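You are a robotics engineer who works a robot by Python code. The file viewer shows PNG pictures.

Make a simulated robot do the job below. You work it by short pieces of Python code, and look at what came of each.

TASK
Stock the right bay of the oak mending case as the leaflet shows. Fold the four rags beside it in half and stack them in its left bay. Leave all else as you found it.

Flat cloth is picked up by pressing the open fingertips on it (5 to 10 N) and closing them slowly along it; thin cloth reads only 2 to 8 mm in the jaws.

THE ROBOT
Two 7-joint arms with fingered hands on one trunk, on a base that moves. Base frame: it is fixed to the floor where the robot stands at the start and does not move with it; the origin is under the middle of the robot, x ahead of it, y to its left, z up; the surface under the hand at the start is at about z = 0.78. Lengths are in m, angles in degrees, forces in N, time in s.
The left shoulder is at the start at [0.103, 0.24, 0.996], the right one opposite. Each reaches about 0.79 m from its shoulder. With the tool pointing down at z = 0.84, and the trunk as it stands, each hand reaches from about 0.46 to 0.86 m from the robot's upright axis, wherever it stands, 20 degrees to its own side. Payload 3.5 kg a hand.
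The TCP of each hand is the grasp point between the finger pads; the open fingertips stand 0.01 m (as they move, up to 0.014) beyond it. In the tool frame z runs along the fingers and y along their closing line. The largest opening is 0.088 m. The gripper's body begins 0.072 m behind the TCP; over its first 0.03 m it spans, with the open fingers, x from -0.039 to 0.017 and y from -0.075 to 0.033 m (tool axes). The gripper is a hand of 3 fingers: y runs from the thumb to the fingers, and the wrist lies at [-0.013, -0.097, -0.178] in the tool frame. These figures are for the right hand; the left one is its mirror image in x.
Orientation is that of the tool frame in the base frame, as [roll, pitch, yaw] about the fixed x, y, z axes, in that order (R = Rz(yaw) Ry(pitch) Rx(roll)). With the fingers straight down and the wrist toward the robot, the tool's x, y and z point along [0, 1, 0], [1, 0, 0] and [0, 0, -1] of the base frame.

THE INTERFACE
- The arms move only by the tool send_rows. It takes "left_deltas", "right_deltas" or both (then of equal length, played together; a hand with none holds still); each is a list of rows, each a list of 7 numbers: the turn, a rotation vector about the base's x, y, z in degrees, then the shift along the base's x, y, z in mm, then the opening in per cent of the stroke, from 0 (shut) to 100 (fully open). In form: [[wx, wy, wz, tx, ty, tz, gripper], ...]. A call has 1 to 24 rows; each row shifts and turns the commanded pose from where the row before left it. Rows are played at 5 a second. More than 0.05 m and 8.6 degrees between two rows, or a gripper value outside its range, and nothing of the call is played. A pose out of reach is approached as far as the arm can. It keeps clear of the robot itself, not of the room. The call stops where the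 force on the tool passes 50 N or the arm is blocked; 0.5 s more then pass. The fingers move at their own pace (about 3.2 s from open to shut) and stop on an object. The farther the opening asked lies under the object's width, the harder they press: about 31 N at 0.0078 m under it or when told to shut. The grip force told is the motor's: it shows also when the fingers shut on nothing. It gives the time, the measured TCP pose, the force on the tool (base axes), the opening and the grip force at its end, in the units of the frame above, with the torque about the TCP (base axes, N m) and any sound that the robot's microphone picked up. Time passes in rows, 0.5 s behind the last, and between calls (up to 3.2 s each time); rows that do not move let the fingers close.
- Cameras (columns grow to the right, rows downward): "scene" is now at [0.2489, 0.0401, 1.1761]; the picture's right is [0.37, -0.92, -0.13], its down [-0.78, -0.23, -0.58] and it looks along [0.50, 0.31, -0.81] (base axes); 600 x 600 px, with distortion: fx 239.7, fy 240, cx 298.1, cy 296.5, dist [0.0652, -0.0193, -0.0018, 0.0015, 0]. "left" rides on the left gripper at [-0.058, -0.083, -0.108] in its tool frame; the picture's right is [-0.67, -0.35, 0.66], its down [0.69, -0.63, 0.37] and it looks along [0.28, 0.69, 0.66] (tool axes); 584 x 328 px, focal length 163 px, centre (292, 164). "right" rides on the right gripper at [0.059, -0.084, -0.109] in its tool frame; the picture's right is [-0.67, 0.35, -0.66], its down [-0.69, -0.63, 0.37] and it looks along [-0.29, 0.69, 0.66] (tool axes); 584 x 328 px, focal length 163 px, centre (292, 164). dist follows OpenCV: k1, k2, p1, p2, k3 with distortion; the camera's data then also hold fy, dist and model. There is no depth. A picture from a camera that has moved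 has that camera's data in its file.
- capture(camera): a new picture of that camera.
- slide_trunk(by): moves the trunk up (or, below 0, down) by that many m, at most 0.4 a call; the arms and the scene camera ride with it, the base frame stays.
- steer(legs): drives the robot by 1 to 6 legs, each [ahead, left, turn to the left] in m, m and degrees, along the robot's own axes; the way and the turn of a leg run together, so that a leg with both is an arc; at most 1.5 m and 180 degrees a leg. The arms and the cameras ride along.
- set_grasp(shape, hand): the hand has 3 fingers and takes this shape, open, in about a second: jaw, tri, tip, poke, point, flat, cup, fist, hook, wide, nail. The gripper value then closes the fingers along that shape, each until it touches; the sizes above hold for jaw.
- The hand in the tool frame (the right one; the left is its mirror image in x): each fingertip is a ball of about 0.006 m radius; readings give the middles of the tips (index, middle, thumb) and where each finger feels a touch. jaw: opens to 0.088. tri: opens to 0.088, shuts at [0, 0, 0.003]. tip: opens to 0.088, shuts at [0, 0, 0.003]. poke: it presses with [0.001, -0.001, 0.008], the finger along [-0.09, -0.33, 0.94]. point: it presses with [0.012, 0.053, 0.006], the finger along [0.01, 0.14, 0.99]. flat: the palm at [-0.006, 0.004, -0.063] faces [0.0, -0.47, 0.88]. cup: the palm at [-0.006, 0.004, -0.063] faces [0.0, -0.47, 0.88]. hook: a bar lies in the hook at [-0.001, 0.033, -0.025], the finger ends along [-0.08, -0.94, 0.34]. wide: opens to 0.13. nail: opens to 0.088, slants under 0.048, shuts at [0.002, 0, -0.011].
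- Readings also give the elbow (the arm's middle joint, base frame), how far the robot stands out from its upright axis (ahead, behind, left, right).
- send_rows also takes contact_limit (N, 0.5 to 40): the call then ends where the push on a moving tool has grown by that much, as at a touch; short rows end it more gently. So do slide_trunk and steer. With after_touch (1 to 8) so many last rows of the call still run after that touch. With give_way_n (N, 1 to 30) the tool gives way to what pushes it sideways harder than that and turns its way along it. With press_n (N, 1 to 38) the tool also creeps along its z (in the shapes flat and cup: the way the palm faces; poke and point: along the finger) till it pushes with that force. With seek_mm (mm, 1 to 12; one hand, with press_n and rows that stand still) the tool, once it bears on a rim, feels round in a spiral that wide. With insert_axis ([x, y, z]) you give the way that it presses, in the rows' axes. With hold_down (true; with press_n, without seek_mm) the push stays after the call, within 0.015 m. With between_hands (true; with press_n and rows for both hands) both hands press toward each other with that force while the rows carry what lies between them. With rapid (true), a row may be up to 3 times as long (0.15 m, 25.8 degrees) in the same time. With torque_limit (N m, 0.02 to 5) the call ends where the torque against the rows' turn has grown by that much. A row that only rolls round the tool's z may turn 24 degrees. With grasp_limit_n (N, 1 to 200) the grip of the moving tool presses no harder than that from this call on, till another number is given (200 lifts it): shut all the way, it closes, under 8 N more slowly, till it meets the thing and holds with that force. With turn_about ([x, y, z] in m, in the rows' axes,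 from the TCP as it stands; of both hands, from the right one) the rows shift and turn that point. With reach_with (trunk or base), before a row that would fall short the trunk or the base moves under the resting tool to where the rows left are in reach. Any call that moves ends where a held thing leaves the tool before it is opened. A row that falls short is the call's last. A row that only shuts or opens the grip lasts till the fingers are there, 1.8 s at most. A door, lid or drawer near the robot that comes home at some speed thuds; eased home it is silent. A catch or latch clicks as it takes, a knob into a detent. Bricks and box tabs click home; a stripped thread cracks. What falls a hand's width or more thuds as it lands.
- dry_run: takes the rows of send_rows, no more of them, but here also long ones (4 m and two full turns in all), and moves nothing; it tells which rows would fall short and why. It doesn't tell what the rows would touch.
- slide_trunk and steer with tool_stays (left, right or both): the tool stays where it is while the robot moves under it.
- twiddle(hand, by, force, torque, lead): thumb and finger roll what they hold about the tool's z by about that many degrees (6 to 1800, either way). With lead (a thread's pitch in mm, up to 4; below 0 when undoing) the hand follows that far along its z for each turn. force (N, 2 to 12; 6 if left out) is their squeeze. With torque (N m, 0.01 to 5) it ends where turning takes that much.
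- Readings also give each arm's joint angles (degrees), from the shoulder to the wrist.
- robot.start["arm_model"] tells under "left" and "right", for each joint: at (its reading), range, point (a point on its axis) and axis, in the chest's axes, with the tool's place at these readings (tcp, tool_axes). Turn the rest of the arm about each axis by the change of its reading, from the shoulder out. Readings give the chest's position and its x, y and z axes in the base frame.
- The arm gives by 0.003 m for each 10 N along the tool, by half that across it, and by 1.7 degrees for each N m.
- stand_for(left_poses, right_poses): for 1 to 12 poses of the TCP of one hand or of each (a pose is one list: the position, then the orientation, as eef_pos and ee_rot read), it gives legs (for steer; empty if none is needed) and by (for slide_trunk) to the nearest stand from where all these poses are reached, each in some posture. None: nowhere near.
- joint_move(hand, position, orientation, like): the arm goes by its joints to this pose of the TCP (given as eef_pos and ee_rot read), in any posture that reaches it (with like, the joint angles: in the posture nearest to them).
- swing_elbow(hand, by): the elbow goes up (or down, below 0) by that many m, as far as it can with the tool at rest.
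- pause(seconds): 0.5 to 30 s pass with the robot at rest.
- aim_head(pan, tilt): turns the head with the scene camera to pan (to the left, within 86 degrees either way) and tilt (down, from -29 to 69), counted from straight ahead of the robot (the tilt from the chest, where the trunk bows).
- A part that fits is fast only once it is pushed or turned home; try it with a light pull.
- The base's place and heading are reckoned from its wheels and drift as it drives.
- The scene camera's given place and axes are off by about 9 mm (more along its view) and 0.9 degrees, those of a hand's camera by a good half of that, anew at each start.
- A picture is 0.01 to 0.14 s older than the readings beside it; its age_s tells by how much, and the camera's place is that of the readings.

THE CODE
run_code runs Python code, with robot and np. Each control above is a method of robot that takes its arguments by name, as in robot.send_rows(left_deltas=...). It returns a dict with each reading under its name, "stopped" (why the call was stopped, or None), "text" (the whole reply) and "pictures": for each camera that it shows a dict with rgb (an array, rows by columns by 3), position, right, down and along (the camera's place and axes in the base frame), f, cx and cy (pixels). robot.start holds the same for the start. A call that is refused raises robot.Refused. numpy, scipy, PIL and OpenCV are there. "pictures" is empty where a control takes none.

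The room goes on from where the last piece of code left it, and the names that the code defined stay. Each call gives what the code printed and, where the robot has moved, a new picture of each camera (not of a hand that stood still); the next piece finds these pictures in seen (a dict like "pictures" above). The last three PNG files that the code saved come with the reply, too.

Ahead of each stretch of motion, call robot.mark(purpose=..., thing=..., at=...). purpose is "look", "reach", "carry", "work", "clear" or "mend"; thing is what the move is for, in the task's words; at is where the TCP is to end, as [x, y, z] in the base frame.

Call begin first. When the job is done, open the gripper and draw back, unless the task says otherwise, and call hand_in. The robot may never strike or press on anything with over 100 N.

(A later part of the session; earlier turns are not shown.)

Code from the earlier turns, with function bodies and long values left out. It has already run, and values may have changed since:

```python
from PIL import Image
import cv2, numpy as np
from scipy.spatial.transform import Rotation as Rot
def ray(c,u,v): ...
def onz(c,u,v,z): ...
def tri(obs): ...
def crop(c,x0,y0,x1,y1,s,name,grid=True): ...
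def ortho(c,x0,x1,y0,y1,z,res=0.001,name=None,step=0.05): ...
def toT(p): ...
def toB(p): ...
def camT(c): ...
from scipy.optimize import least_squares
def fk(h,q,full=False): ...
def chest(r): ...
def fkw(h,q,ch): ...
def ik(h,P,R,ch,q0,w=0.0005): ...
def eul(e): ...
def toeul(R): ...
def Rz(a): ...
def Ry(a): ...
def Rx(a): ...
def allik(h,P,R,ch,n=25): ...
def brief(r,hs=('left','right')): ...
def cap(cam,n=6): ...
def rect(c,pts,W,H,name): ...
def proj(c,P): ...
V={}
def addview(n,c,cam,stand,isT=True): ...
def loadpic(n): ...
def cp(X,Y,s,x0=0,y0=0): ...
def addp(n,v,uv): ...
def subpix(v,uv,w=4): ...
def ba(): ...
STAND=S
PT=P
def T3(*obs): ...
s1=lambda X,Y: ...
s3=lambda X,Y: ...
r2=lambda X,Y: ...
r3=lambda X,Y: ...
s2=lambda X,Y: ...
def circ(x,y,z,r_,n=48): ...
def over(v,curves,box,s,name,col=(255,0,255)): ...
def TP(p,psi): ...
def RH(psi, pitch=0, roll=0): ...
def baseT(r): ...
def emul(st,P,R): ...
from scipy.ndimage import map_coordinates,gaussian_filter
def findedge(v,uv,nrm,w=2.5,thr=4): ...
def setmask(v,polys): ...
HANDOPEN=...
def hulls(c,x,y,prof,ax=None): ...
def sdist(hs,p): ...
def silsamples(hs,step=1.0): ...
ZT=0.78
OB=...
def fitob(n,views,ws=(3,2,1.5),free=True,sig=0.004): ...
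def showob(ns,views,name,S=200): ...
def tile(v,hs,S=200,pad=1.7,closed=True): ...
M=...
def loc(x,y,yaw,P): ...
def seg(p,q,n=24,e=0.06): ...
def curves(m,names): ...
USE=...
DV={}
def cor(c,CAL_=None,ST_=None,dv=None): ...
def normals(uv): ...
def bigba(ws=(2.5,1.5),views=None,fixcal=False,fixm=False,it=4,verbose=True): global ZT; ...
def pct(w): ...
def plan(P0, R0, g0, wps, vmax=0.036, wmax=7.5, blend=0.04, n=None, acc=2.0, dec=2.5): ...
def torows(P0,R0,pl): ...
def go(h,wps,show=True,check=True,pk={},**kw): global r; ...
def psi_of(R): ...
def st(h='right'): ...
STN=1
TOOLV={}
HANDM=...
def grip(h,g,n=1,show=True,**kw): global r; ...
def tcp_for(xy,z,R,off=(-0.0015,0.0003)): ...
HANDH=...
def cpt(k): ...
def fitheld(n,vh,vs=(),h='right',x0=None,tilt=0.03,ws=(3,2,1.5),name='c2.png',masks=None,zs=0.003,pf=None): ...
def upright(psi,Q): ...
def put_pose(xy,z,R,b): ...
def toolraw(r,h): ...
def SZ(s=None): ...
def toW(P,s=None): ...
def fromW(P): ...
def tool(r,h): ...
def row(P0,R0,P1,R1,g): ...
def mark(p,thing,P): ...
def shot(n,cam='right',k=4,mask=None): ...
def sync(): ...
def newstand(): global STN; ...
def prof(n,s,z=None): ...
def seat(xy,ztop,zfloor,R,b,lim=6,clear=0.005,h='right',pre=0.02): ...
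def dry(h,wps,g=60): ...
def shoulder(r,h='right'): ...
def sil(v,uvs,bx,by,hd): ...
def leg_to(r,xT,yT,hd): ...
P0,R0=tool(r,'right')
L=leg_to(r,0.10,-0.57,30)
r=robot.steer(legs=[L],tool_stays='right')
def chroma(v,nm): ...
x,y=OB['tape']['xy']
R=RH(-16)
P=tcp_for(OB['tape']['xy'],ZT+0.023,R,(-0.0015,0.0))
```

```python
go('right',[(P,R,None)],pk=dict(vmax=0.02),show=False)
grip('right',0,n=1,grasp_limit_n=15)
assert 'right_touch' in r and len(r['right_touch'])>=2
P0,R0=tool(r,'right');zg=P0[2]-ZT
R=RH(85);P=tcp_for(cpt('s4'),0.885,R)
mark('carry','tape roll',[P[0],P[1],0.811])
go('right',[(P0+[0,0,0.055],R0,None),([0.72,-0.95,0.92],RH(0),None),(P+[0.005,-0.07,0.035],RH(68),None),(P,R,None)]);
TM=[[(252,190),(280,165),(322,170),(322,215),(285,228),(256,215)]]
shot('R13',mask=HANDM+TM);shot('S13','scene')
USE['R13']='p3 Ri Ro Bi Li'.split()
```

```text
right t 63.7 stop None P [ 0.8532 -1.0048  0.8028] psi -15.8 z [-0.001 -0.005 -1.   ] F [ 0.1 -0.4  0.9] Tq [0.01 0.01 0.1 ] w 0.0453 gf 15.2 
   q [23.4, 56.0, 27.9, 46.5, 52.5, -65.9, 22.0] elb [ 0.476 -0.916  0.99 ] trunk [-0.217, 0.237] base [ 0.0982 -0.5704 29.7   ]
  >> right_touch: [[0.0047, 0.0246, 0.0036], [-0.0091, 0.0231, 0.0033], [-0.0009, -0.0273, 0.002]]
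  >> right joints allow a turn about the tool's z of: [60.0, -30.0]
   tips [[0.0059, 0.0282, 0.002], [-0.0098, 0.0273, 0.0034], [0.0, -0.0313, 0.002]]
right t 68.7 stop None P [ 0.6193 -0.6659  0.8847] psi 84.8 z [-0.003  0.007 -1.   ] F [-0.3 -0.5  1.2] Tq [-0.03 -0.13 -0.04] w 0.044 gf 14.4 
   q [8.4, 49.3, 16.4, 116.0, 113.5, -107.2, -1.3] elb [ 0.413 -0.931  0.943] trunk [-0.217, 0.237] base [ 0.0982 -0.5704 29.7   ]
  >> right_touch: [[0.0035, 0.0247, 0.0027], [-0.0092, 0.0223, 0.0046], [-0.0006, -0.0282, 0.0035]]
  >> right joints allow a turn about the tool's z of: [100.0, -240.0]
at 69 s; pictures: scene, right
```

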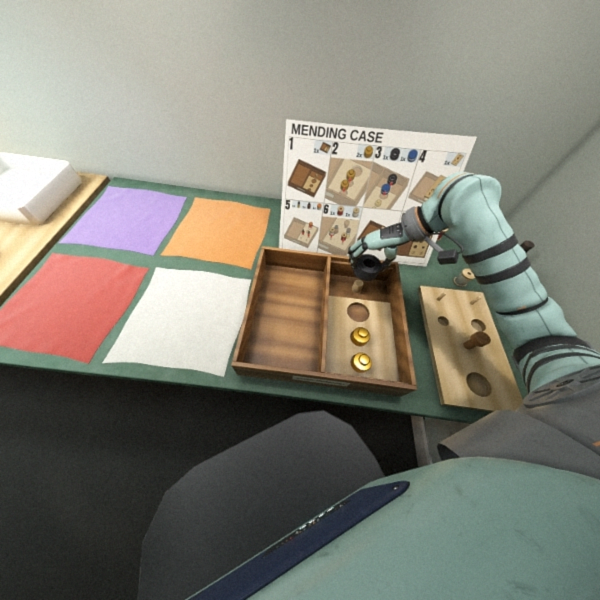

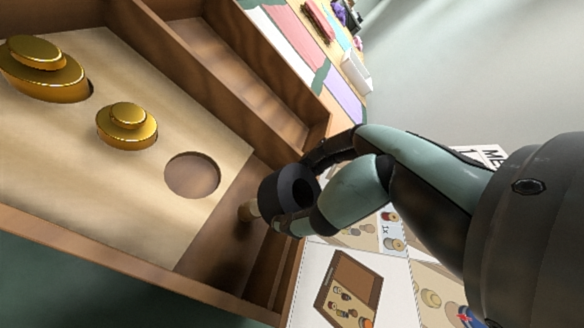

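```python
bigba((2,1.5),verbose=False);sync();print(DV['R13'],STAND[STN],cpt('s4'))
def fitheld(n,vh,vs=(),h='right',x0=None,tilt=0.04,ws=(3,2,1.5),name='c2.png',masks=None,zs=0.001,pf=None,rings=()):
    P,R,_=TOOLV[vh][h];pf=pf or prof(n,OB[n]['s'],0.0);x=np.r_[np.array(x0,float),[q[0] for q in rings]];xi=x.copy();views=[vh]+list(vs);cs={v:cor(v) for v in views}
    def AX(x):
        Q=R@Rot.from_rotvec([x[3],x[4],0]).as_matrix()@np.diag([1,-1,-1.]);zg=xi[2];o=P+R@np.array([x[0],x[1],x[2]-zg])
        return lambda A:(A-[0,0,zg])@Q.T+o
    H=lambda x,v:hulls(cs[v],0,0,pf,ax=AX(x))
    G=lambda x,v,i:proj(cs[v],AX(x)(circ(0,0,rings[i][1],x[5+i],41)))
    old={v:V[v].get('mask') for v in views}
    for v in views:
        if masks and v in masks: setmask(v,masks[v])
    for w in ws:
        E={};F={}
        for v in views:
            u,nn=silsamples(H(x,v));p,ok=findedge(v,u,nn,w);E[v]=p[ok]
            for i in range(len(rings)):
                u=G(x,v,i);nn=normals(u);p,ok=findedge(v,u,nn,min(w,2));F[v,i]=(p[ok],nn[ok],ok)
        f=lambda x:np.concatenate([sdist(H(x,v),E[v])/0.4 for v in views]+[((G(x,v,i)[ok]-p)*nn).sum(1)/0.4 for (v,i),(p,nn,ok) in F.items()]+[(x[:2]-xi[:2])/0.003,[(x[2]-xi[2])/zs],x[3:5]/tilt,(x[5:]-xi[5:])/0.0007])
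        x=least_squares(f,x,loss='cauchy',x_scale=1e-3).x
    for v in views: V[v]['mask']=old[v]
    Q=Rot.from_rotvec([x[3],x[4],0]).as_matrix();b=np.array([x[0],x[1],x[2]-xi[2]])+Q@[0,0,xi[2]]
    print('held: at grip',x[:3]*1000,'tilt',np.degrees(x[3:5]),'bottom',b*1000,'rings',x[5:]*1000,{v:len(E[v]) for v in views})
    Image.fromarray(np.hstack([tile(v,H(x,v)+[G(x,v,i) for i in range(len(rings))],500) for v in views])).save(name)
    return b,Q
HANDW=[[(294,160),(310,148),(355,121),(420,121),(584,130),(584,328),(460,328),(440,270),(385,210),(335,238),(296,240),(270,230),(272,212),(305,204),(314,192),(322,178),(308,172)]]
b,Q=fitheld('tape','R13',['S13'],x0=[-0.0015,-0.001,zg,0,0],masks={'R13':HANDW},rings=[(0.0127,OB['tape']['s'][1])])
over('R13',list(curves(M,USE['R13']+['peg']).values()),(150,100,420,328),4,'c3.png');
```

```text
[-0.0001  0.      0.0002 -0.0002 -0.0001 -0.0005] [-0.0004  0.0003  0.01  ] [ 0.6209 -0.6662]
held: at grip [-3.5035 -1.3347 22.6311] tilt [0.4019 1.4909] bottom [-2.9085 -1.4952 22.6228] rings [12.7078] {'R13': 98, 'S13': 77}
at 69 s; pictures: c2.png, c3.png
```

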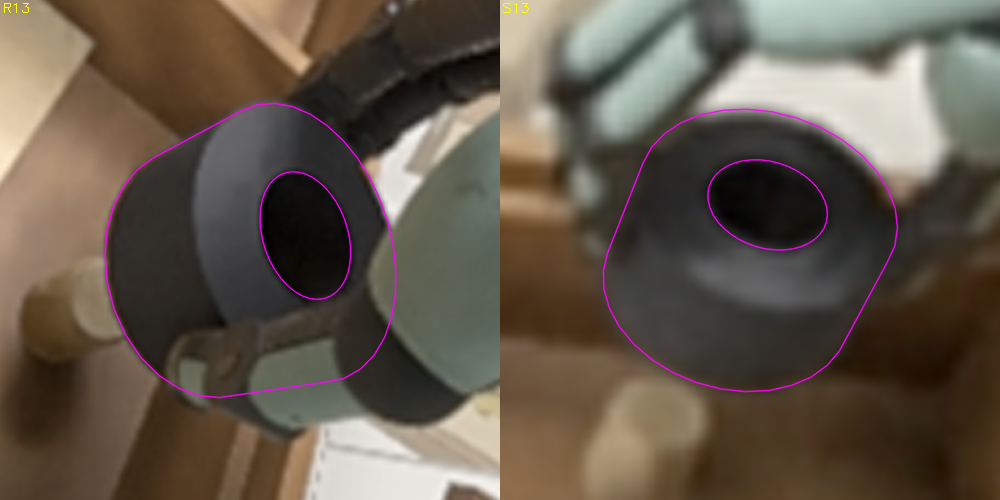

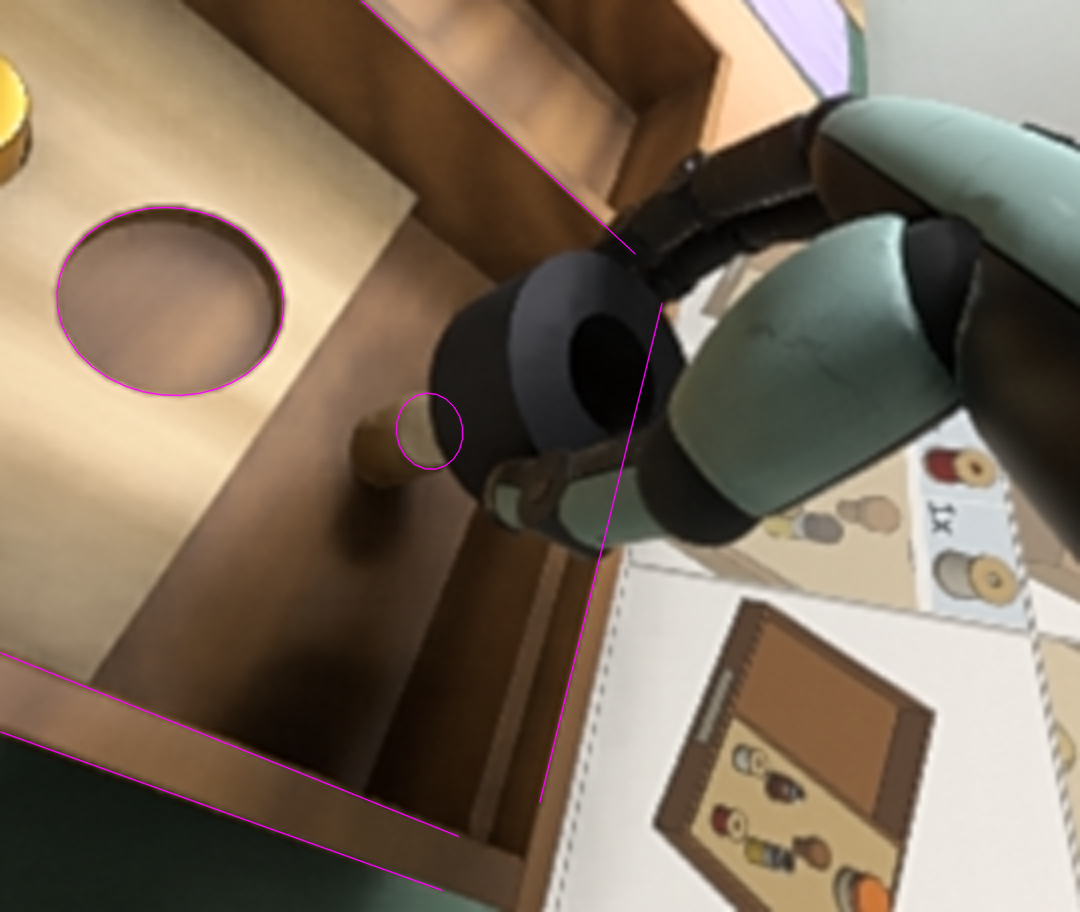

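```python
r=robot.swing_elbow(hand='right',by=0.05);st()
Qh=Rot.from_rotvec(Rot.from_matrix(Q).as_rotvec()*0.5).as_matrix()
seat(cpt('s4'),M['zpeg'],0.788,upright(85,Qh),b,pre=0.015)
```

```text
right t 69.4 stop None P [ 0.6192 -0.6664  0.8849] psi 84.8 z [-0.003  0.004 -1.   ] F [-0.6 -0.7  0.1] Tq [ 0.04 -0.05 -0.02] w 0.044 gf 14.6 
   q [5.6, 60.0, 10.7, 115.9, 113.1, -92.2, -6.4] elb [ 0.421 -0.963  0.986] trunk [-0.217, 0.237] base [ 0.0982 -0.5704 29.7   ]
  >> right_touch: [[0.003, 0.0251, 0.0029], [-0.0093, 0.0233, 0.0044], [-0.0017, -0.0275, 0.0035]]
above [ 0.6211 -0.6661  0.8211]
right t 72.6 stop None P [ 0.6177 -0.6641  0.8104] psi 85.2 z [ 0.009  0.004 -1.   ] F [1.6 0.8 3.9] Tq [-0.25  0.15  0.19] w 0.044 gf 14.9 
   q [3.3, 51.0, 6.3, 110.8, 102.8, -87.8, -16.7] elb [ 0.395 -0.946  0.945] trunk [-0.217, 0.237] base [ 0.0982 -0.5704 29.7   ]
  >> right_touch: [[0.003, 0.0252, 0.0033], [-0.0079, 0.0231, 0.0042], [-0.0014, -0.0279, 0.0032]]
  >> right joints allow a turn about the tool's z of: [150.0, -230.0]
bottom [ 0.6207 -0.6658  0.7878] aim [ 0.6209 -0.6662] 0.788
at 73 s; pictures: scene, right
```

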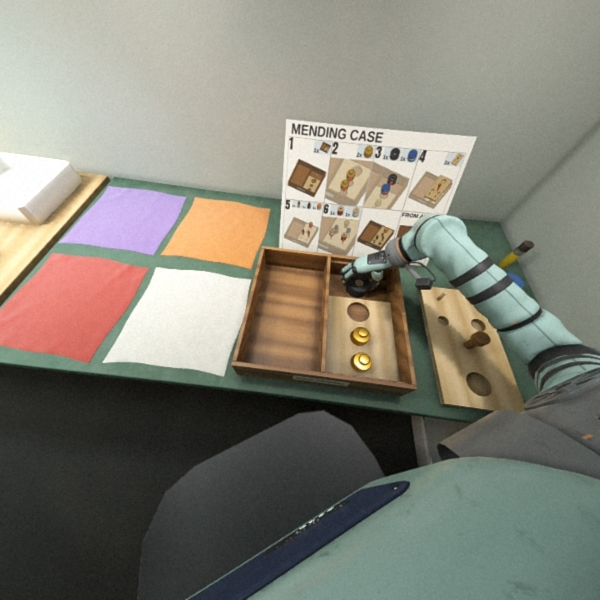

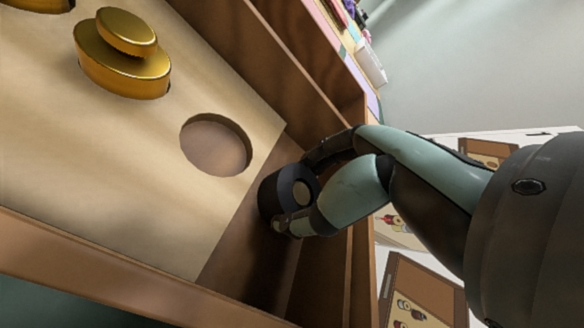

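```python
OB['tin']['xy']=list(onz(cor('R11'),278.3,284.0,ZT+0.034)[:2]);OB['tin']['s']=[0.0248,0.034];print(OB['tin'])
fitob('tin',['R11','R5','S11'],ws=(1.2,1.0),sig=0.001)
P0,R0=tool(r,'right')
mark('clear','tape roll',P0+[0,0,0.1])
grip('right',pct(0.072),show=False)
R=RH(-15);P=tcp_for(OB['tin']['xy'],0.87,R)
mark('reach','blue tin',[P[0],P[1],0.808])
go('right',[(P0+[0,0,0.07],R0,None),([0.625,-0.76,0.93],RH(62),None),(P+[-0.005,0.02,0.055],RH(-12),pct(0.070)),(P,R,pct(0.070))])
shot('R14',mask=HANDM)
fitob('tin',['R14','R11','R5','S11'],ws=(1.2,1.0),sig=0.001)
showob(['tin','tube','jar'],['R5','R11','S11','R14'],'c1.png',300);print(r['stands out'])
```

```text
{'xy': [np.float64(0.6792589123955025), np.float64(-1.0544844961009594)], 's': [0.0248, 0.034]}
tin [ 0.6802 -1.0541  0.0251  0.0387] {'R11': 123, 'R5': 72, 'S11': 82}
right t 78.6 stop None P [ 0.6794 -1.0527  0.8701] psi -14.8 z [-0.    -0.002 -1.   ] F [0.5 0.4 1.4] Tq [0.01 0.07 0.  ] w 0.0713 gf 0.1 
   q [-22.8, 51.9, 49.7, 94.4, 73.8, -81.0, 38.0] elb [ 0.297 -1.015  0.993] trunk [-0.217, 0.237] base [ 0.0982 -0.5704 29.7   ]
  >> right joints allow a turn about the tool's z of: [90.0, -100.0]
tin [ 0.6808 -1.0542  0.0254  0.0389] {'R14': 125, 'R11': 129, 'R5': 77, 'S11': 85}
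[0.48, 0.26, 0.61, 0.77]
at 79 s; pictures: scene, right, c1.png
```

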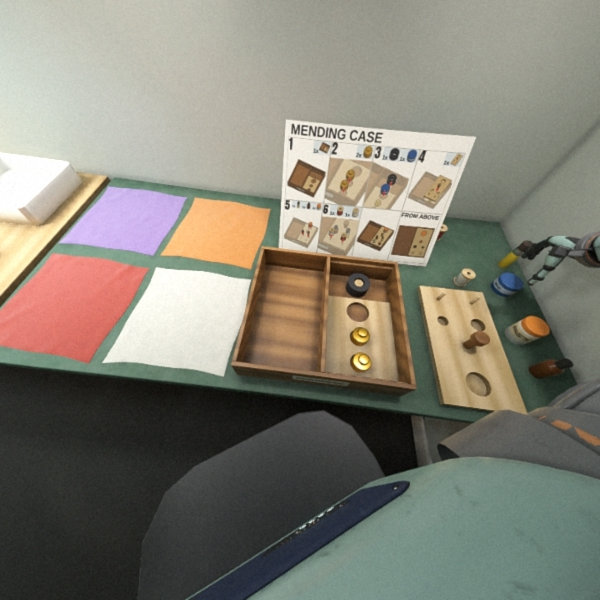

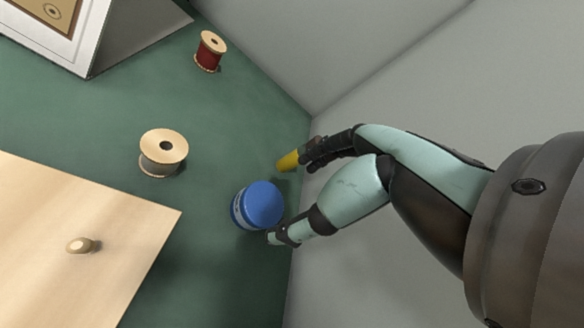

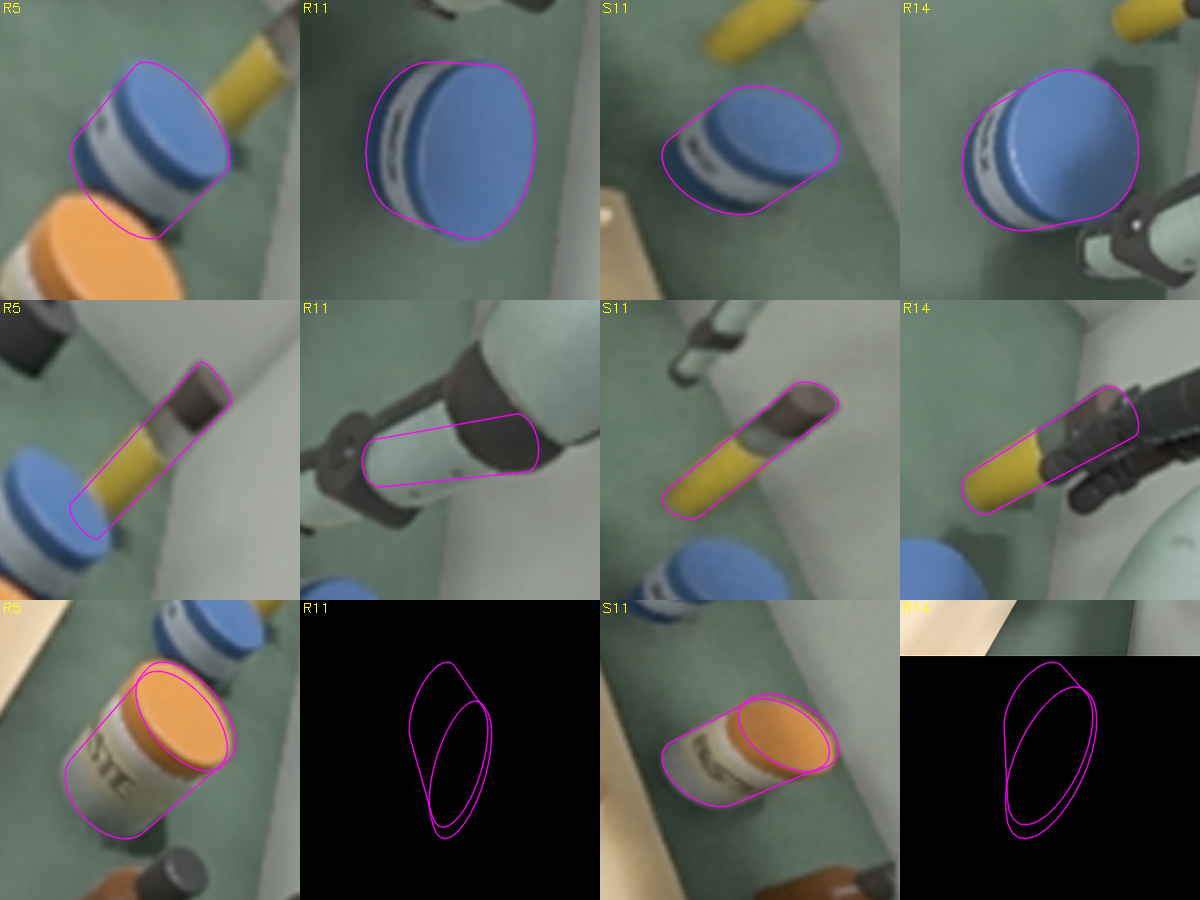

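```python
R=RH(-15);P=tcp_for(OB['tin']['xy'],ZT+0.027,R,(-0.002,-0.0003))
go('right',[(P+[0,0,0.03],R,None),(P,R,None)],pk=dict(vmax=0.022),show=False)
grip('right',0,n=1,grasp_limit_n=15)
assert 'right_touch' in r and len(r['right_touch'])>=2
P0,R0=tool(r,'right');zg=P0[2]-ZT
R=RH(82);P=tcp_for(cpt('s3'),0.882,R)
mark('carry','blue tin',[P[0],P[1],0.815])
go('right',[(P0+[0,0,0.055],R0,None),(P0+[-0.015,0.04,0.11],RH(-8),None),(P+[0.025,-0.07,0.035],RH(66),None),(P,R,None)]);
shot('R15',mask=HANDW+TM);shot('S15','scene')
USE['R15']='p3 Ri Ro Bi Li'.split()
bigba((2,1.5),verbose=False);sync();print(DV['R15'],STAND[STN],cpt('s3'))
b,Q=fitheld('tin','R15',['S15'],x0=[-0.002,-0.001,zg,0,0],masks={'R15':HANDW},ws=(2,1.5,1.2))
over('R15',list(curves(M,USE['R15']+['peg']).values()),(150,100,420,328),4,'c3.png');
```

```text
right t 81.9 stop None P [ 0.6816 -1.052   0.8065] psi -15.2 z [-0.002 -0.001 -1.   ] F [2.3 0.3 1.4] Tq [-0.09  0.36  0.02] w 0.0434 gf 15.0 
   q [-19.0, 47.0, 43.9, 89.2, 65.9, -72.5, 32.8] elb [ 0.297 -0.998  0.964] trunk [-0.217, 0.237] base [ 0.0982 -0.5704 29.7   ]
  >> right_touch: [[0.0033, 0.023, 0.0022], [-0.0093, 0.0237, 0.003], [-0.0001, -0.0276, 0.0022]]
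  >> right joints allow a turn about the tool's z of: [140.0, -90.0]
   tips [[0.0049, 0.0271, 0.003], [-0.0098, 0.0271, 0.0023], [0.0006, -0.0303, 0.0021]]
right t 86.6 stop None P [ 0.5455 -0.6665  0.8819] psi 82.0 z [-0.001  0.004 -1.   ] F [0.4 0.6 0.7] Tq [-0.19  0.07  0.  ] w 0.0431 gf 14.9 
   q [-7.6, 59.1, 15.2, 132.6, 105.9, -86.7, 1.7] elb [ 0.372 -0.99   0.987] trunk [-0.217, 0.237] base [ 0.0982 -0.5704 29.7   ]
  >> right_touch: [[0.0037, 0.0233, 0.0027], [-0.0087, 0.0231, 0.0034], [-0.0002, -0.0271, 0.0025]]
  >> right joints allow a turn about the tool's z of: [30.0, -230.0]
[-0.0003 -0.0001 -0.0003 -0.     -0.0001 -0.0003] [-0.0004  0.0003  0.0099] [ 0.546  -0.6659]
held: at grip [-3.1585 -0.2417 25.4497] tilt [ 1.924  -0.8129] bottom [-3.5336 -1.1295 25.4322] rings [] {'R15': 84, 'S15': 84}
at 87 s; pictures: scene, right, c2.png, c3.png
```

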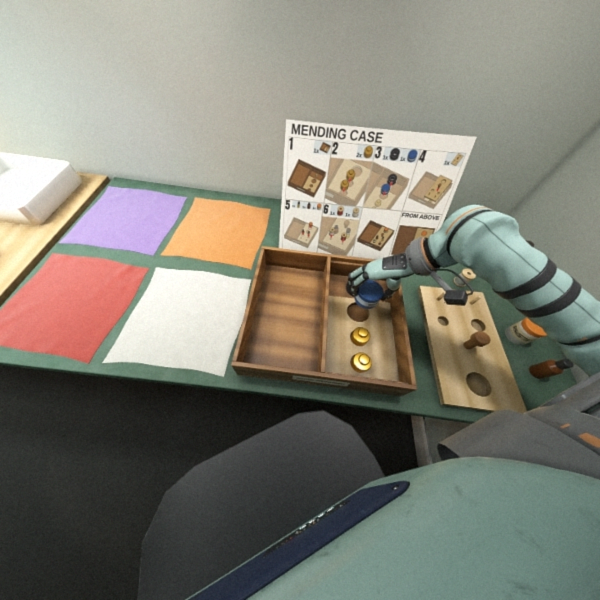

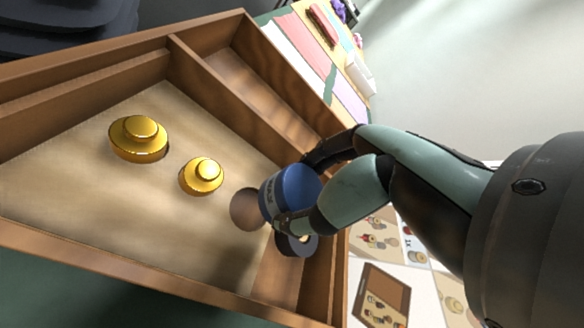

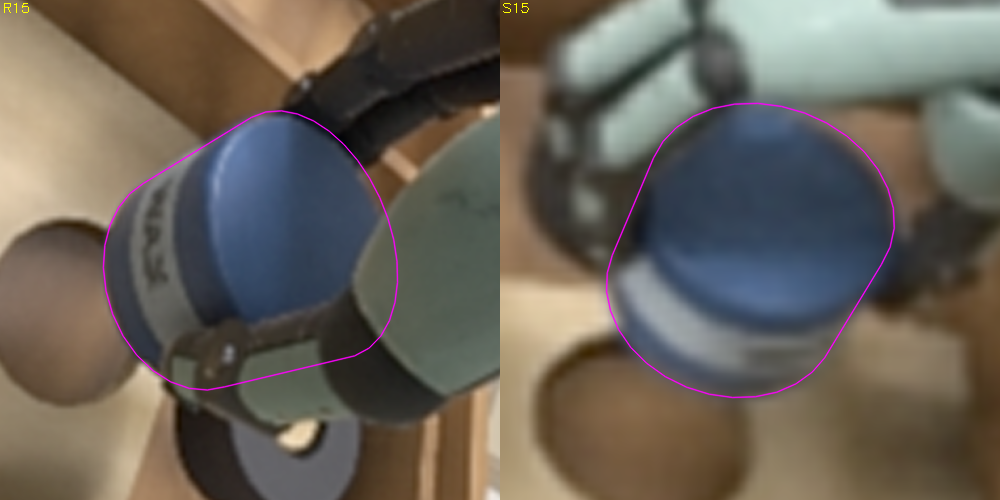

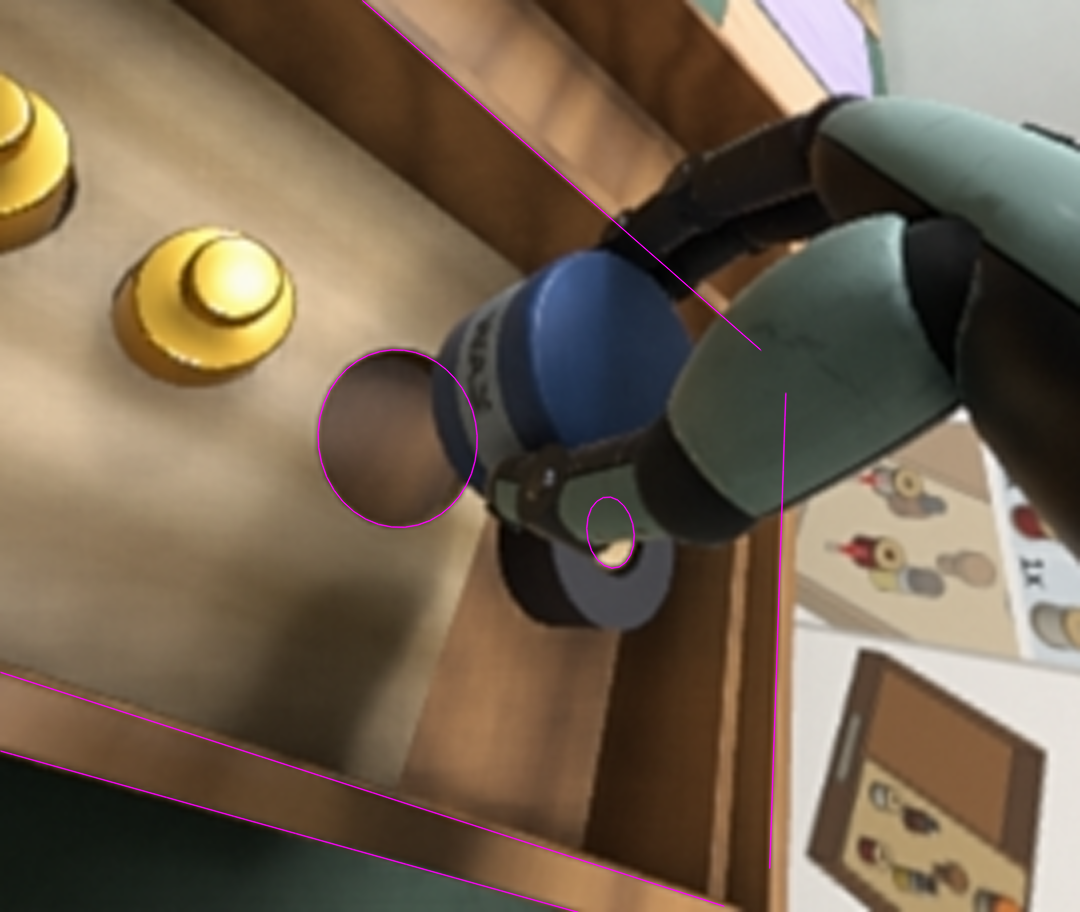

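```python
b=np.array([-0.003,-0.001,0.026])
Qh=Rot.from_rotvec(Rot.from_matrix(Q).as_rotvec()*0.4).as_matrix()
seat(cpt('s3'),M['zp'],0.788,upright(82,Qh),b)
```

```text
above [ 0.5455 -0.6659  0.8048]
right t 90.0 stop stopped in row 6 (right hand): the force on the tool changed by as much as was asked; the commanded pose now lies on the row's line, as far along as the tool got P [ 0.5434 -0.6651  0.8141] psi 82.0 z [-0.004  0.011 -1.   ] F [1.  0.8 2.9] Tq [-0.32  0.17  0.07] w 0.0431 gf 14.7 
   q [-9.2, 49.3, 8.8, 127.2, 96.0, -83.9, -8.2] elb [ 0.341 -0.972  0.945] trunk [-0.217, 0.237] base [ 0.0982 -0.5704 29.7   ]
  >> right_touch: [[0.0044, 0.0231, 0.0026], [-0.0068, 0.0236, 0.0037], [0.0007, -0.0269, 0.0021]]
  >> right joints allow a turn about the tool's z of: [130.0, -240.0]
  >> stopped in row 6 (right hand): the force on the tool changed by as much as was asked; the commanded pose now lies on the row's line, as far along as the tool got
bottom [ 0.5461 -0.6663  0.7881] aim [ 0.546  -0.6659] 0.788
at 90 s; pictures: scene, right
```

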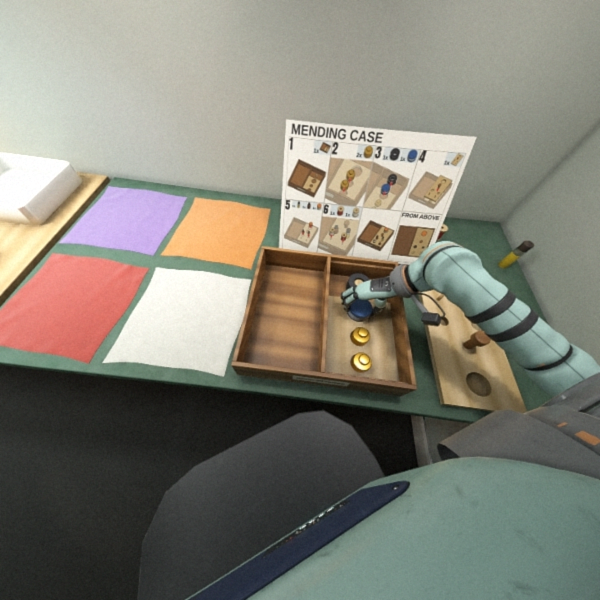

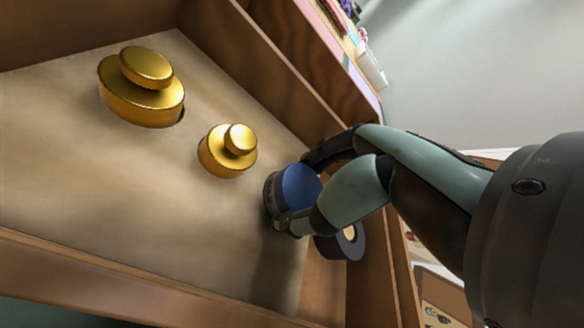

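```python
OB['knob']=dict(xy=[0.4955,-0.908],s=[0.009,0.035,0.0145,0.048])
_prof1=prof
def prof(n,s,z=None):
    if n=='knob' and z is None: z=M['tz']
    return _prof1(n,s,z)
fitob('knob',['R5','S5','S9','S11','S15'],ws=(2,1.5),sig=0.002)
showob(['knob'],['R5','S5','S11','S15'],'c1.png',300)
print('ledge back',T3(('R8',cp(843,325,3,0,40)),('R3',cp(757,116,4,0,60)),('S3',cp(503,143,5,170,320))))
print('ledge front',T3(('R8',cp(77,143,3,0,40)),('R10',cp(868,398,4))), T3(('R8',cp(38,135,3,0,40)),('R10',cp(850,381,4))))
def emul(st,P,R):
    b_=baseT(r);o=toW([b_[0],b_[1],0]);Z=Rz(b_[2]+np.degrees(STAND[STN][2])-st[2]);return Z@(np.array(P)-[st[0],st[1],0])+o,Z@R
stn=(0.108,-0.517,9)
def dry2(wps): return dry('right',[emul(stn,P,R) for P,R in wps])
h0=([0.68,-0.85,0.95],RH(30))
for p0 in(-45,-20,0):
    print('tray',p0,dry2([h0,([0.4955,-0.908,0.90],RH(p0)),([0.4955,-0.908,0.84],RH(p0)),([0.4955,-0.908,0.94],RH(p0)),([0.51,-0.80,0.94],RH(p0+80)),([0.531,-0.666,0.94],RH(p0+160)),([0.531,-0.666,0.89],RH(p0+180))]))
for psi in(0,-10,-15): print('red',psi,dry2([h0,([0.856,-0.915,0.87],RH(psi)),([0.856,-0.915,0.812],RH(psi))]))
print('tube',dry2([h0,([0.765,-1.084,0.92],RH(-28)),([0.765,-1.084,0.85],RH(-28))]))
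for y in(-0.706,-0.626):
  for psi in(90,100,110): print('pin',y,psi,dry2([h0,([0.5,y,0.94],RH(psi)),([0.416,y,0.935],RH(psi)),([0.416,y,0.885],RH(psi))]))
```

```text
knob [ 0.4934 -0.9078  0.0084  0.0347  0.0145  0.0488] {'R5': 148, 'S5': 52, 'S9': 58, 'S11': 72, 'S15': 72}
ledge back (array([ 0.6569, -0.5885,  0.8412]), np.float64(0.7))
ledge front (array([ 0.3826, -0.5829,  0.835 ]), np.float64(0.0)) (array([ 0.3775, -0.5847,  0.8377]), np.float64(0.6))
tray -45 every row is in reach
tray -20 every row is in reach
tray 0 every row is in reach
red 0 every row is in reach
red -10 every row is in reach
red -15 every row is in reach
tube every row is in reach
pin -0.706 90 every row is in reach
pin -0.706 100 every row is in reach
pin -0.706 110 every row is in reach
pin -0.626 90 right hand would fall short: row 3 (row 3: joint 4 at its end (1 is at the shoulder); short by 0.017 m and 0.0 degrees; another posture of the arm reaches the last pose; with reach_with the robot looks for a place from which the rows are in reach)
pin -0.626 100 every row is in reach
pin -0.626 110 every row is in reach
at 90 s; pictures: scene, c1.png
```

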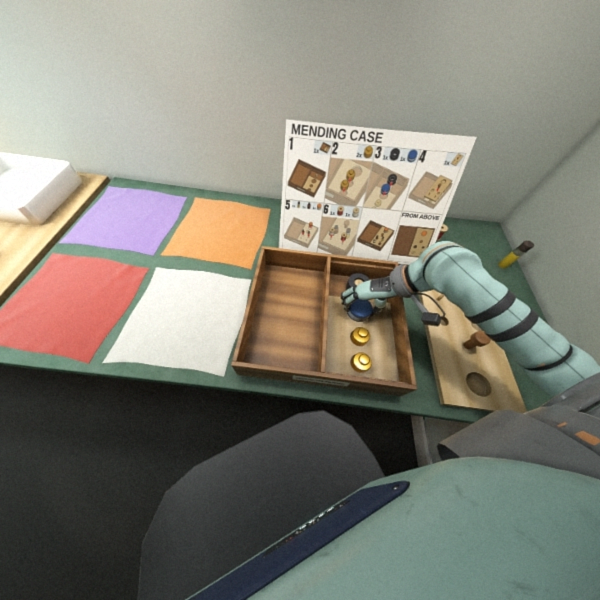

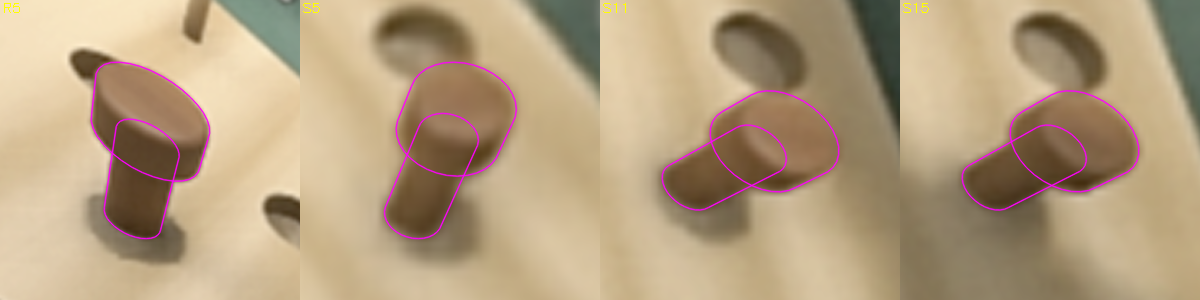

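```python
P0,R0=tool(r,'right')
mark('clear','blue tin',P0+[0,0,0.1])
grip('right',pct(0.068),show=False)
go('right',[(P0+[0,0,0.07],R0,None),([0.58,-0.73,0.95],RH(55),pct(0.052))])
kx,ky=OB['knob']['xy']
mark('reach','tray',[kx,ky,0.842])
L=leg_to(r,0.108,-0.517,9);print(L)
r=robot.steer(legs=[L]);newstand();st();print(shoulder(r))
R=RH(-10);P=tcp_for((kx,ky),0.895,R)
go('right',[(P+[0,0.005,0.03],RH(-5),None),(P,R,None)])
shot('R16',mask=HANDM);shot('S16','scene')
```

```text
right t 93.4 stop None P [ 0.5798 -0.7294  0.9499] psi 55.1 z [ 0.004 -0.001 -1.   ] F [ 0.8 -0.3  0.7] Tq [-0.01  0.13  0.06] w 0.0527 gf 0.2 
   q [-19.1, 64.8, 37.3, 134.7, 106.1, -86.8, 24.6] elb [ 0.348 -1.023  1.034] trunk [-0.217, 0.237] base [ 0.0982 -0.5704 29.7   ]
  >> right joints allow a turn about the tool's z of: [30.0, -90.0]
[0.027620840130993057, 0.046899488305080374, -21.266573478803284]
right t 95.1 stop None P [ 0.5012 -0.8381  0.9498] psi 34.3 z [ 0.005 -0.001 -1.   ] F [ 0.4 -0.3  1. ] Tq [-0.11  0.09  0.  ] w 0.0527 gf 0.1 
   q [-19.1, 64.8, 37.2, 134.6, 106.1, -86.8, 24.5] elb [ 0.182 -1.029  1.035] trunk [-0.217, 0.238] base [ 0.1091 -0.5148  8.8   ]
[ 0.1942 -0.7425  1.1348]
right t 97.1 stop None P [ 0.4937 -0.9054  0.8946] psi -10.0 z [ 0.001  0.003 -1.   ] F [ 1.  -0.5  2.1] Tq [-0.03  0.22  0.15] w 0.0527 gf 0.1 
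   q [-26.6, 56.2, 32.9, 138.1, 73.4, -90.1, 65.1] elb [ 0.133 -1.011  1.009] trunk [-0.217, 0.238] base [ 0.1091 -0.5148  8.9   ]
  >> right joints allow a turn about the tool's z of: [60.0, -290.0]
at 97 s; pictures: scene, right, left
```

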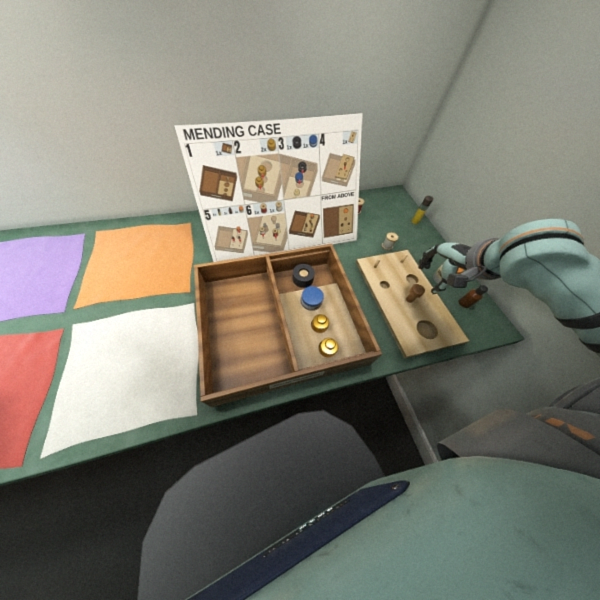

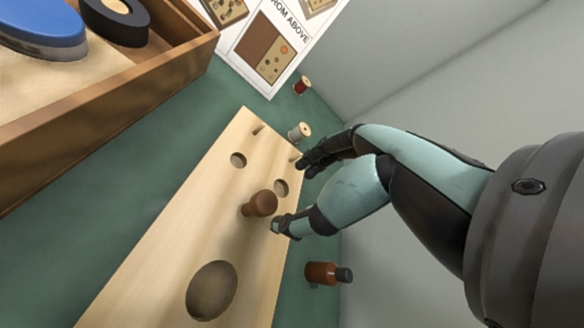

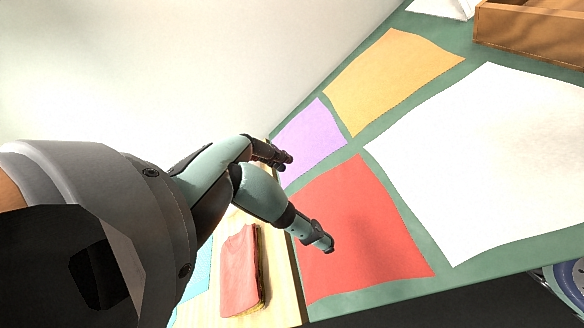

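```python
USE['S16']='Ro Ri Li Bo Bi Fo tj tt tB tF tL'.split();USE['R16']='tj tt tb tB tL tR Ro'.split()
for n in('lTR','lTL','wBR','wFR','wFL','wBL','oFR','oBR','lBR'):
    addp(n,'S16',subpix('S16',tuple(proj(cor('S16'),PT[n])[0]),3))
addp('tBL','R16',subpix('R16',(244.5,105),3));addp('lBR','R16',subpix('R16',(270,100.5),3));addp('cBR','R16',subpix('R16',(220.5,32),3))
bigba((3,2,1.5));sync()
fitob('knob',['R5','S5','S11','S15','R16','S16'],ws=(2,1.5),sig=0.002)
OB['pinA']=dict(xy=[0.6102,-0.868],s=[0.003,0.028]);OB['pinB']=dict(xy=[0.6102,-0.948],s=[0.003,0.028])
_prof2=prof
def prof(n,s,z=None):
    if n.startswith('pin'):
        z=M['tz'] if z is None else z
        return [(s[0],z,s[0],z+s[1]-.003),(s[0],z+s[1]-.003,s[0]*.55,z+s[1])]
    return _prof2(n,s,z)
fitob('pinA',['R5','R3','R16'],ws=(1.5,1.2),sig=0.001);fitob('pinB',['R5','R14'],ws=(2,1.5,1.2),sig=0.001)
showob(['pinA','pinB','knob'],['R5','R3','R14','R16'],'c1.png',300)
kx,ky=OB['knob']['xy']
print(dry('right',[([kx,ky,0.842],RH(-10)),([kx,ky,0.89],RH(-10)),([0.53,-0.89,0.94],RH(-5)),([0.55,-0.80,0.94],RH(80)),([0.533,-0.666,0.94],RH(170)),([0.533,-0.666,0.90],RH(170))],g=0))
```

```text
{'S0': (22, 0.1), 'R0': (28, 0.16), 'S1': (270, 0.25), 'S2': (34, 0.09), 'R2': (103, 0.28), 'R1': (32, 0.18), 'S3': (463, 0.09), 'R3': (356, 0.13), 'L3': (26, 0.11), 'S4': (402, 0.1), 'R5': (106, 0.11), 'S5': (430, 0.1), 'R6': (97, 0.15), 'R7': (161, 0.14), 'R8': (179, 0.11), 'S8': (353, 0.09), 'R10': (161, 0.14), 'R11': (18, 0.07), 'S11': (364, 0.09), 'R13': (93, 0.16), 'R15': (82, 0.1), 'R16': (163, 0.11), 'S16': (250, 0.09)}
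scene [-0.2622 -0.7596 -0.2134] [-1.9197 -3.8452 18.908  -0.1444] sd [0.4681 0.636  0.8571]
right [-0.5488  0.2677  0.4622] [-6.1871  2.414   1.5079  1.2917] sd [0.5945 0.4196 0.6785]
left [-0.0319 -0.3351 -0.1384] [ -2.178    0.6607 -11.1161  -0.645 ] sd [1.3291 1.2944 1.5321]
stands {0: array([ 0.0033, -0.0053, -0.0072]), 1: array([-0., -0., -0.]), 2: array([0.0003, 0.0002, 0.0005]), 3: array([-0.0005,  0.0002,  0.0099]), 4: array([-0.0011,  0.0004,  0.0053])}
ZT 0.7803 {'cx': 0.5207, 'cy': -0.6656, 'cyaw': -0.0036, 'a': 0.1439, 'b': 0.0802, 't': 0.0076, 'zc': 0.8516, 'zp': 0.8001, 's1': -0.0997, 's2': -0.0418, 's3': 0.0251, 's4': 0.0997, 'r1': 0.0198, 'r3': 0.0266, 'rp': 0.011, 'zpeg': 0.8171, 'tx': 0.5059, 'ty': -0.9078, 'tyaw': 0.0011, 'ta': 0.1429, 'tb': 0.0787, 'tz': 0.798, 'hj': -0.0954, 'rj': 0.0239, 'hs': 0.0446, 'hy': 0.04, 'rt': 0.012, 'rb': 0.0154, 'kx': -0.01, 'kz': 0.847, 'kr': 0.015, 'ux': 0.52, 'uy': -0.666, 'uyaw': 3.1416, 'uz': 0.85} sd {'cx': np.float64(0.43), 'cy': np.float64(0.37), 'zp': np.float64(0.98)}
dv {'R13': [-0.2, 0.1, -0.3], 'R15': [-0.0, -0.1, -0.1], 'R16': [0.1, -0.0, 0.0], 'S16': [-0.1, 0.0, 0.1]}
knob [ 0.4935 -0.9078  0.0085  0.0347  0.0145  0.0487] {'R5': 147, 'S5': 52, 'S11': 72, 'S15': 72, 'R16': 102, 'S16': 59}
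pinA [ 0.6108 -0.8678  0.0036  0.0307] {'R5': 46, 'R3': 27, 'R16': 36}
pinB [ 0.6102 -0.948   0.0033  0.0273] {'R5': 40, 'R14': 69}
right hand would fall short: row 5 (row 5: joint 5 at its end (1 is at the shoulder); short by 0.004 m and 2.0 degrees; another posture of the arm reaches the last pose; with reach_with the robot looks for a place from which the rows are in reach)
at 97 s; pictures: scene, c1.png
```

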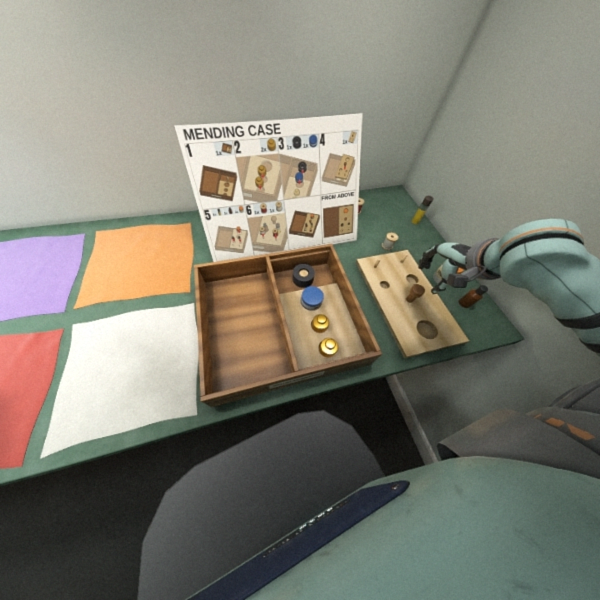

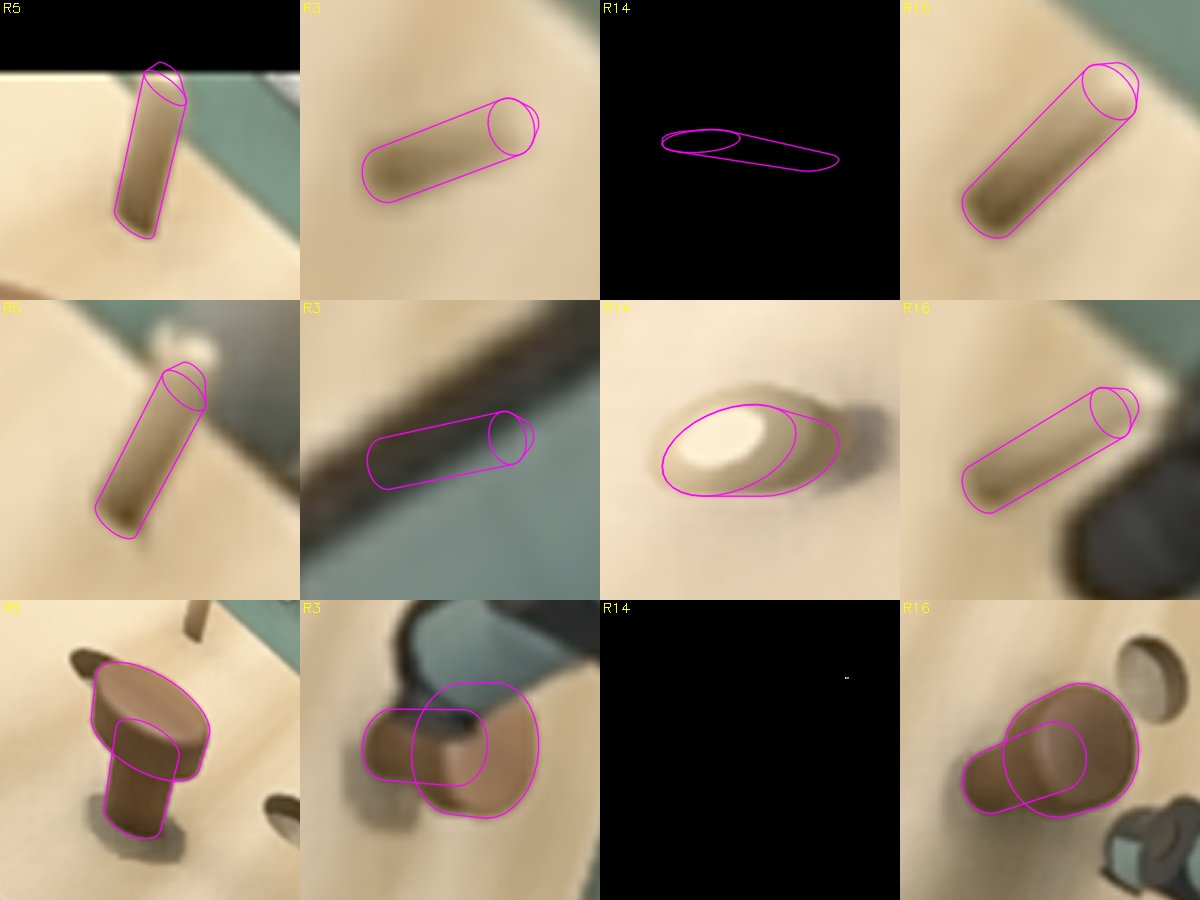

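```python
for p0 in(-25,-35,-45):
  for extra in (0,10,20):
    print(p0,extra,dry('right',[([kx,ky,0.87],RH(p0)),([kx,ky,0.842],RH(p0)),([kx,ky,0.89],RH(p0)),([0.53,-0.89,0.935],RH(p0+10)),([0.55,-0.80,0.935],RH(p0+90)),([0.533,-0.666,0.935],RH(p0+180+extra)),([0.533,-0.666,0.90],RH(p0+180+extra))],g=0))
```

```text
-25 0 every row is in reach
-25 10 every row is in reach
-25 20 right hand would fall short: row 6 (row 6: joint 5 at its end (1 is at the shoulder); short by 0.005 m and 3.0 degrees; another posture of the arm reaches the last pose; with reach_with the robot looks for a place from which the rows are in reach)
-35 0 every row is in reach
-35 10 every row is in reach
-35 20 every row is in reach
-45 0 every row is in reach
-45 10 every row is in reach
-45 20 every row is in reach
at 97 s; pictures: scene
```

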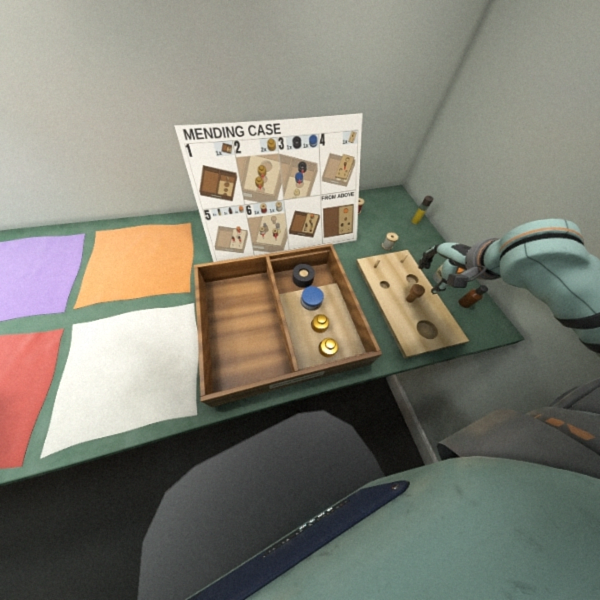

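```python
R=RH(-30);P=tcp_for((kx,ky),0.8418,R,(-0.0018,-0.0005))
mark('reach','tray',P)
go('right',[(P+[0,0,0.022],R,pct(0.05)),(P,R,None)],pk=dict(vmax=0.02,wmax=6),show=False)
grip('right',0,n=1,grasp_limit_n=30)
assert 'right_touch' in r and len(r['right_touch'])>=2
P0,R0=tool(r,'right');GT=(P0.copy(),R0.copy())
mark('carry','tray',[0.533,-0.666,0.902])
go('right',[(P0+[0,0,0.04],R0,None),(P0+[0.02,0.005,0.095],R0,None)],pk=dict(vmax=0.016));print(r['right_fingertips'])
shot('R17',mask=HANDH+[[(268,185),(295,170),(322,175),(322,205),(285,222),(268,208)]]);shot('S17','scene')
```

```text
right t 100.6 stop None P [ 0.4948 -0.9069  0.8419] psi -30.1 z [-0.004 -0.006 -1.   ] F [2.4 0.8 2. ] Tq [0.03 0.21 0.09] w 0.0198 gf 22.3 
   q [-20.3, 52.0, 17.2, 136.8, 56.5, -101.2, 90.7] elb [ 0.149 -0.995  0.974] trunk [-0.217, 0.238] base [ 0.1091 -0.5148  8.9   ]
  >> right_touch: [[0.0052, 0.0118, 0.0032], [-0.0075, 0.013, 0.004], [-0.0007, -0.015, 0.003]]
  >> right joints allow a turn about the tool's z of: [30.0, -310.0]
   tips [[0.0055, 0.0154, 0.0036], [-0.01, 0.0154, 0.0027], [0.0002, -0.019, 0.0021]]
right t 103.4 stop None P [ 0.5145 -0.9013  0.937 ] psi -30.1 z [-0.005 -0.005 -1.   ] F [ 1.1 -0.9 -4.1] Tq [0.16 0.1  0.06] w 0.0167 gf 30.0 
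   q [-15.1, 67.4, 28.2, 139.6, 82.9, -115.5, 104.6] elb [ 0.202 -1.031  1.037] trunk [-0.217, 0.238] base [ 0.1091 -0.5148  8.9   ]
  >> right_touch: [[0.0047, 0.0115, 0.0027], [-0.0084, 0.014, 0.0037], [-0.001, -0.0133, 0.0019]]
  >> right joints allow a turn about the tool's z of: [40.0, -140.0]
[[0.0069, 0.0141, 0.003], [-0.0107, 0.0163, 0.0043], [0.0006, -0.0175, 0.0017]]
at 103 s; pictures: scene, right
```

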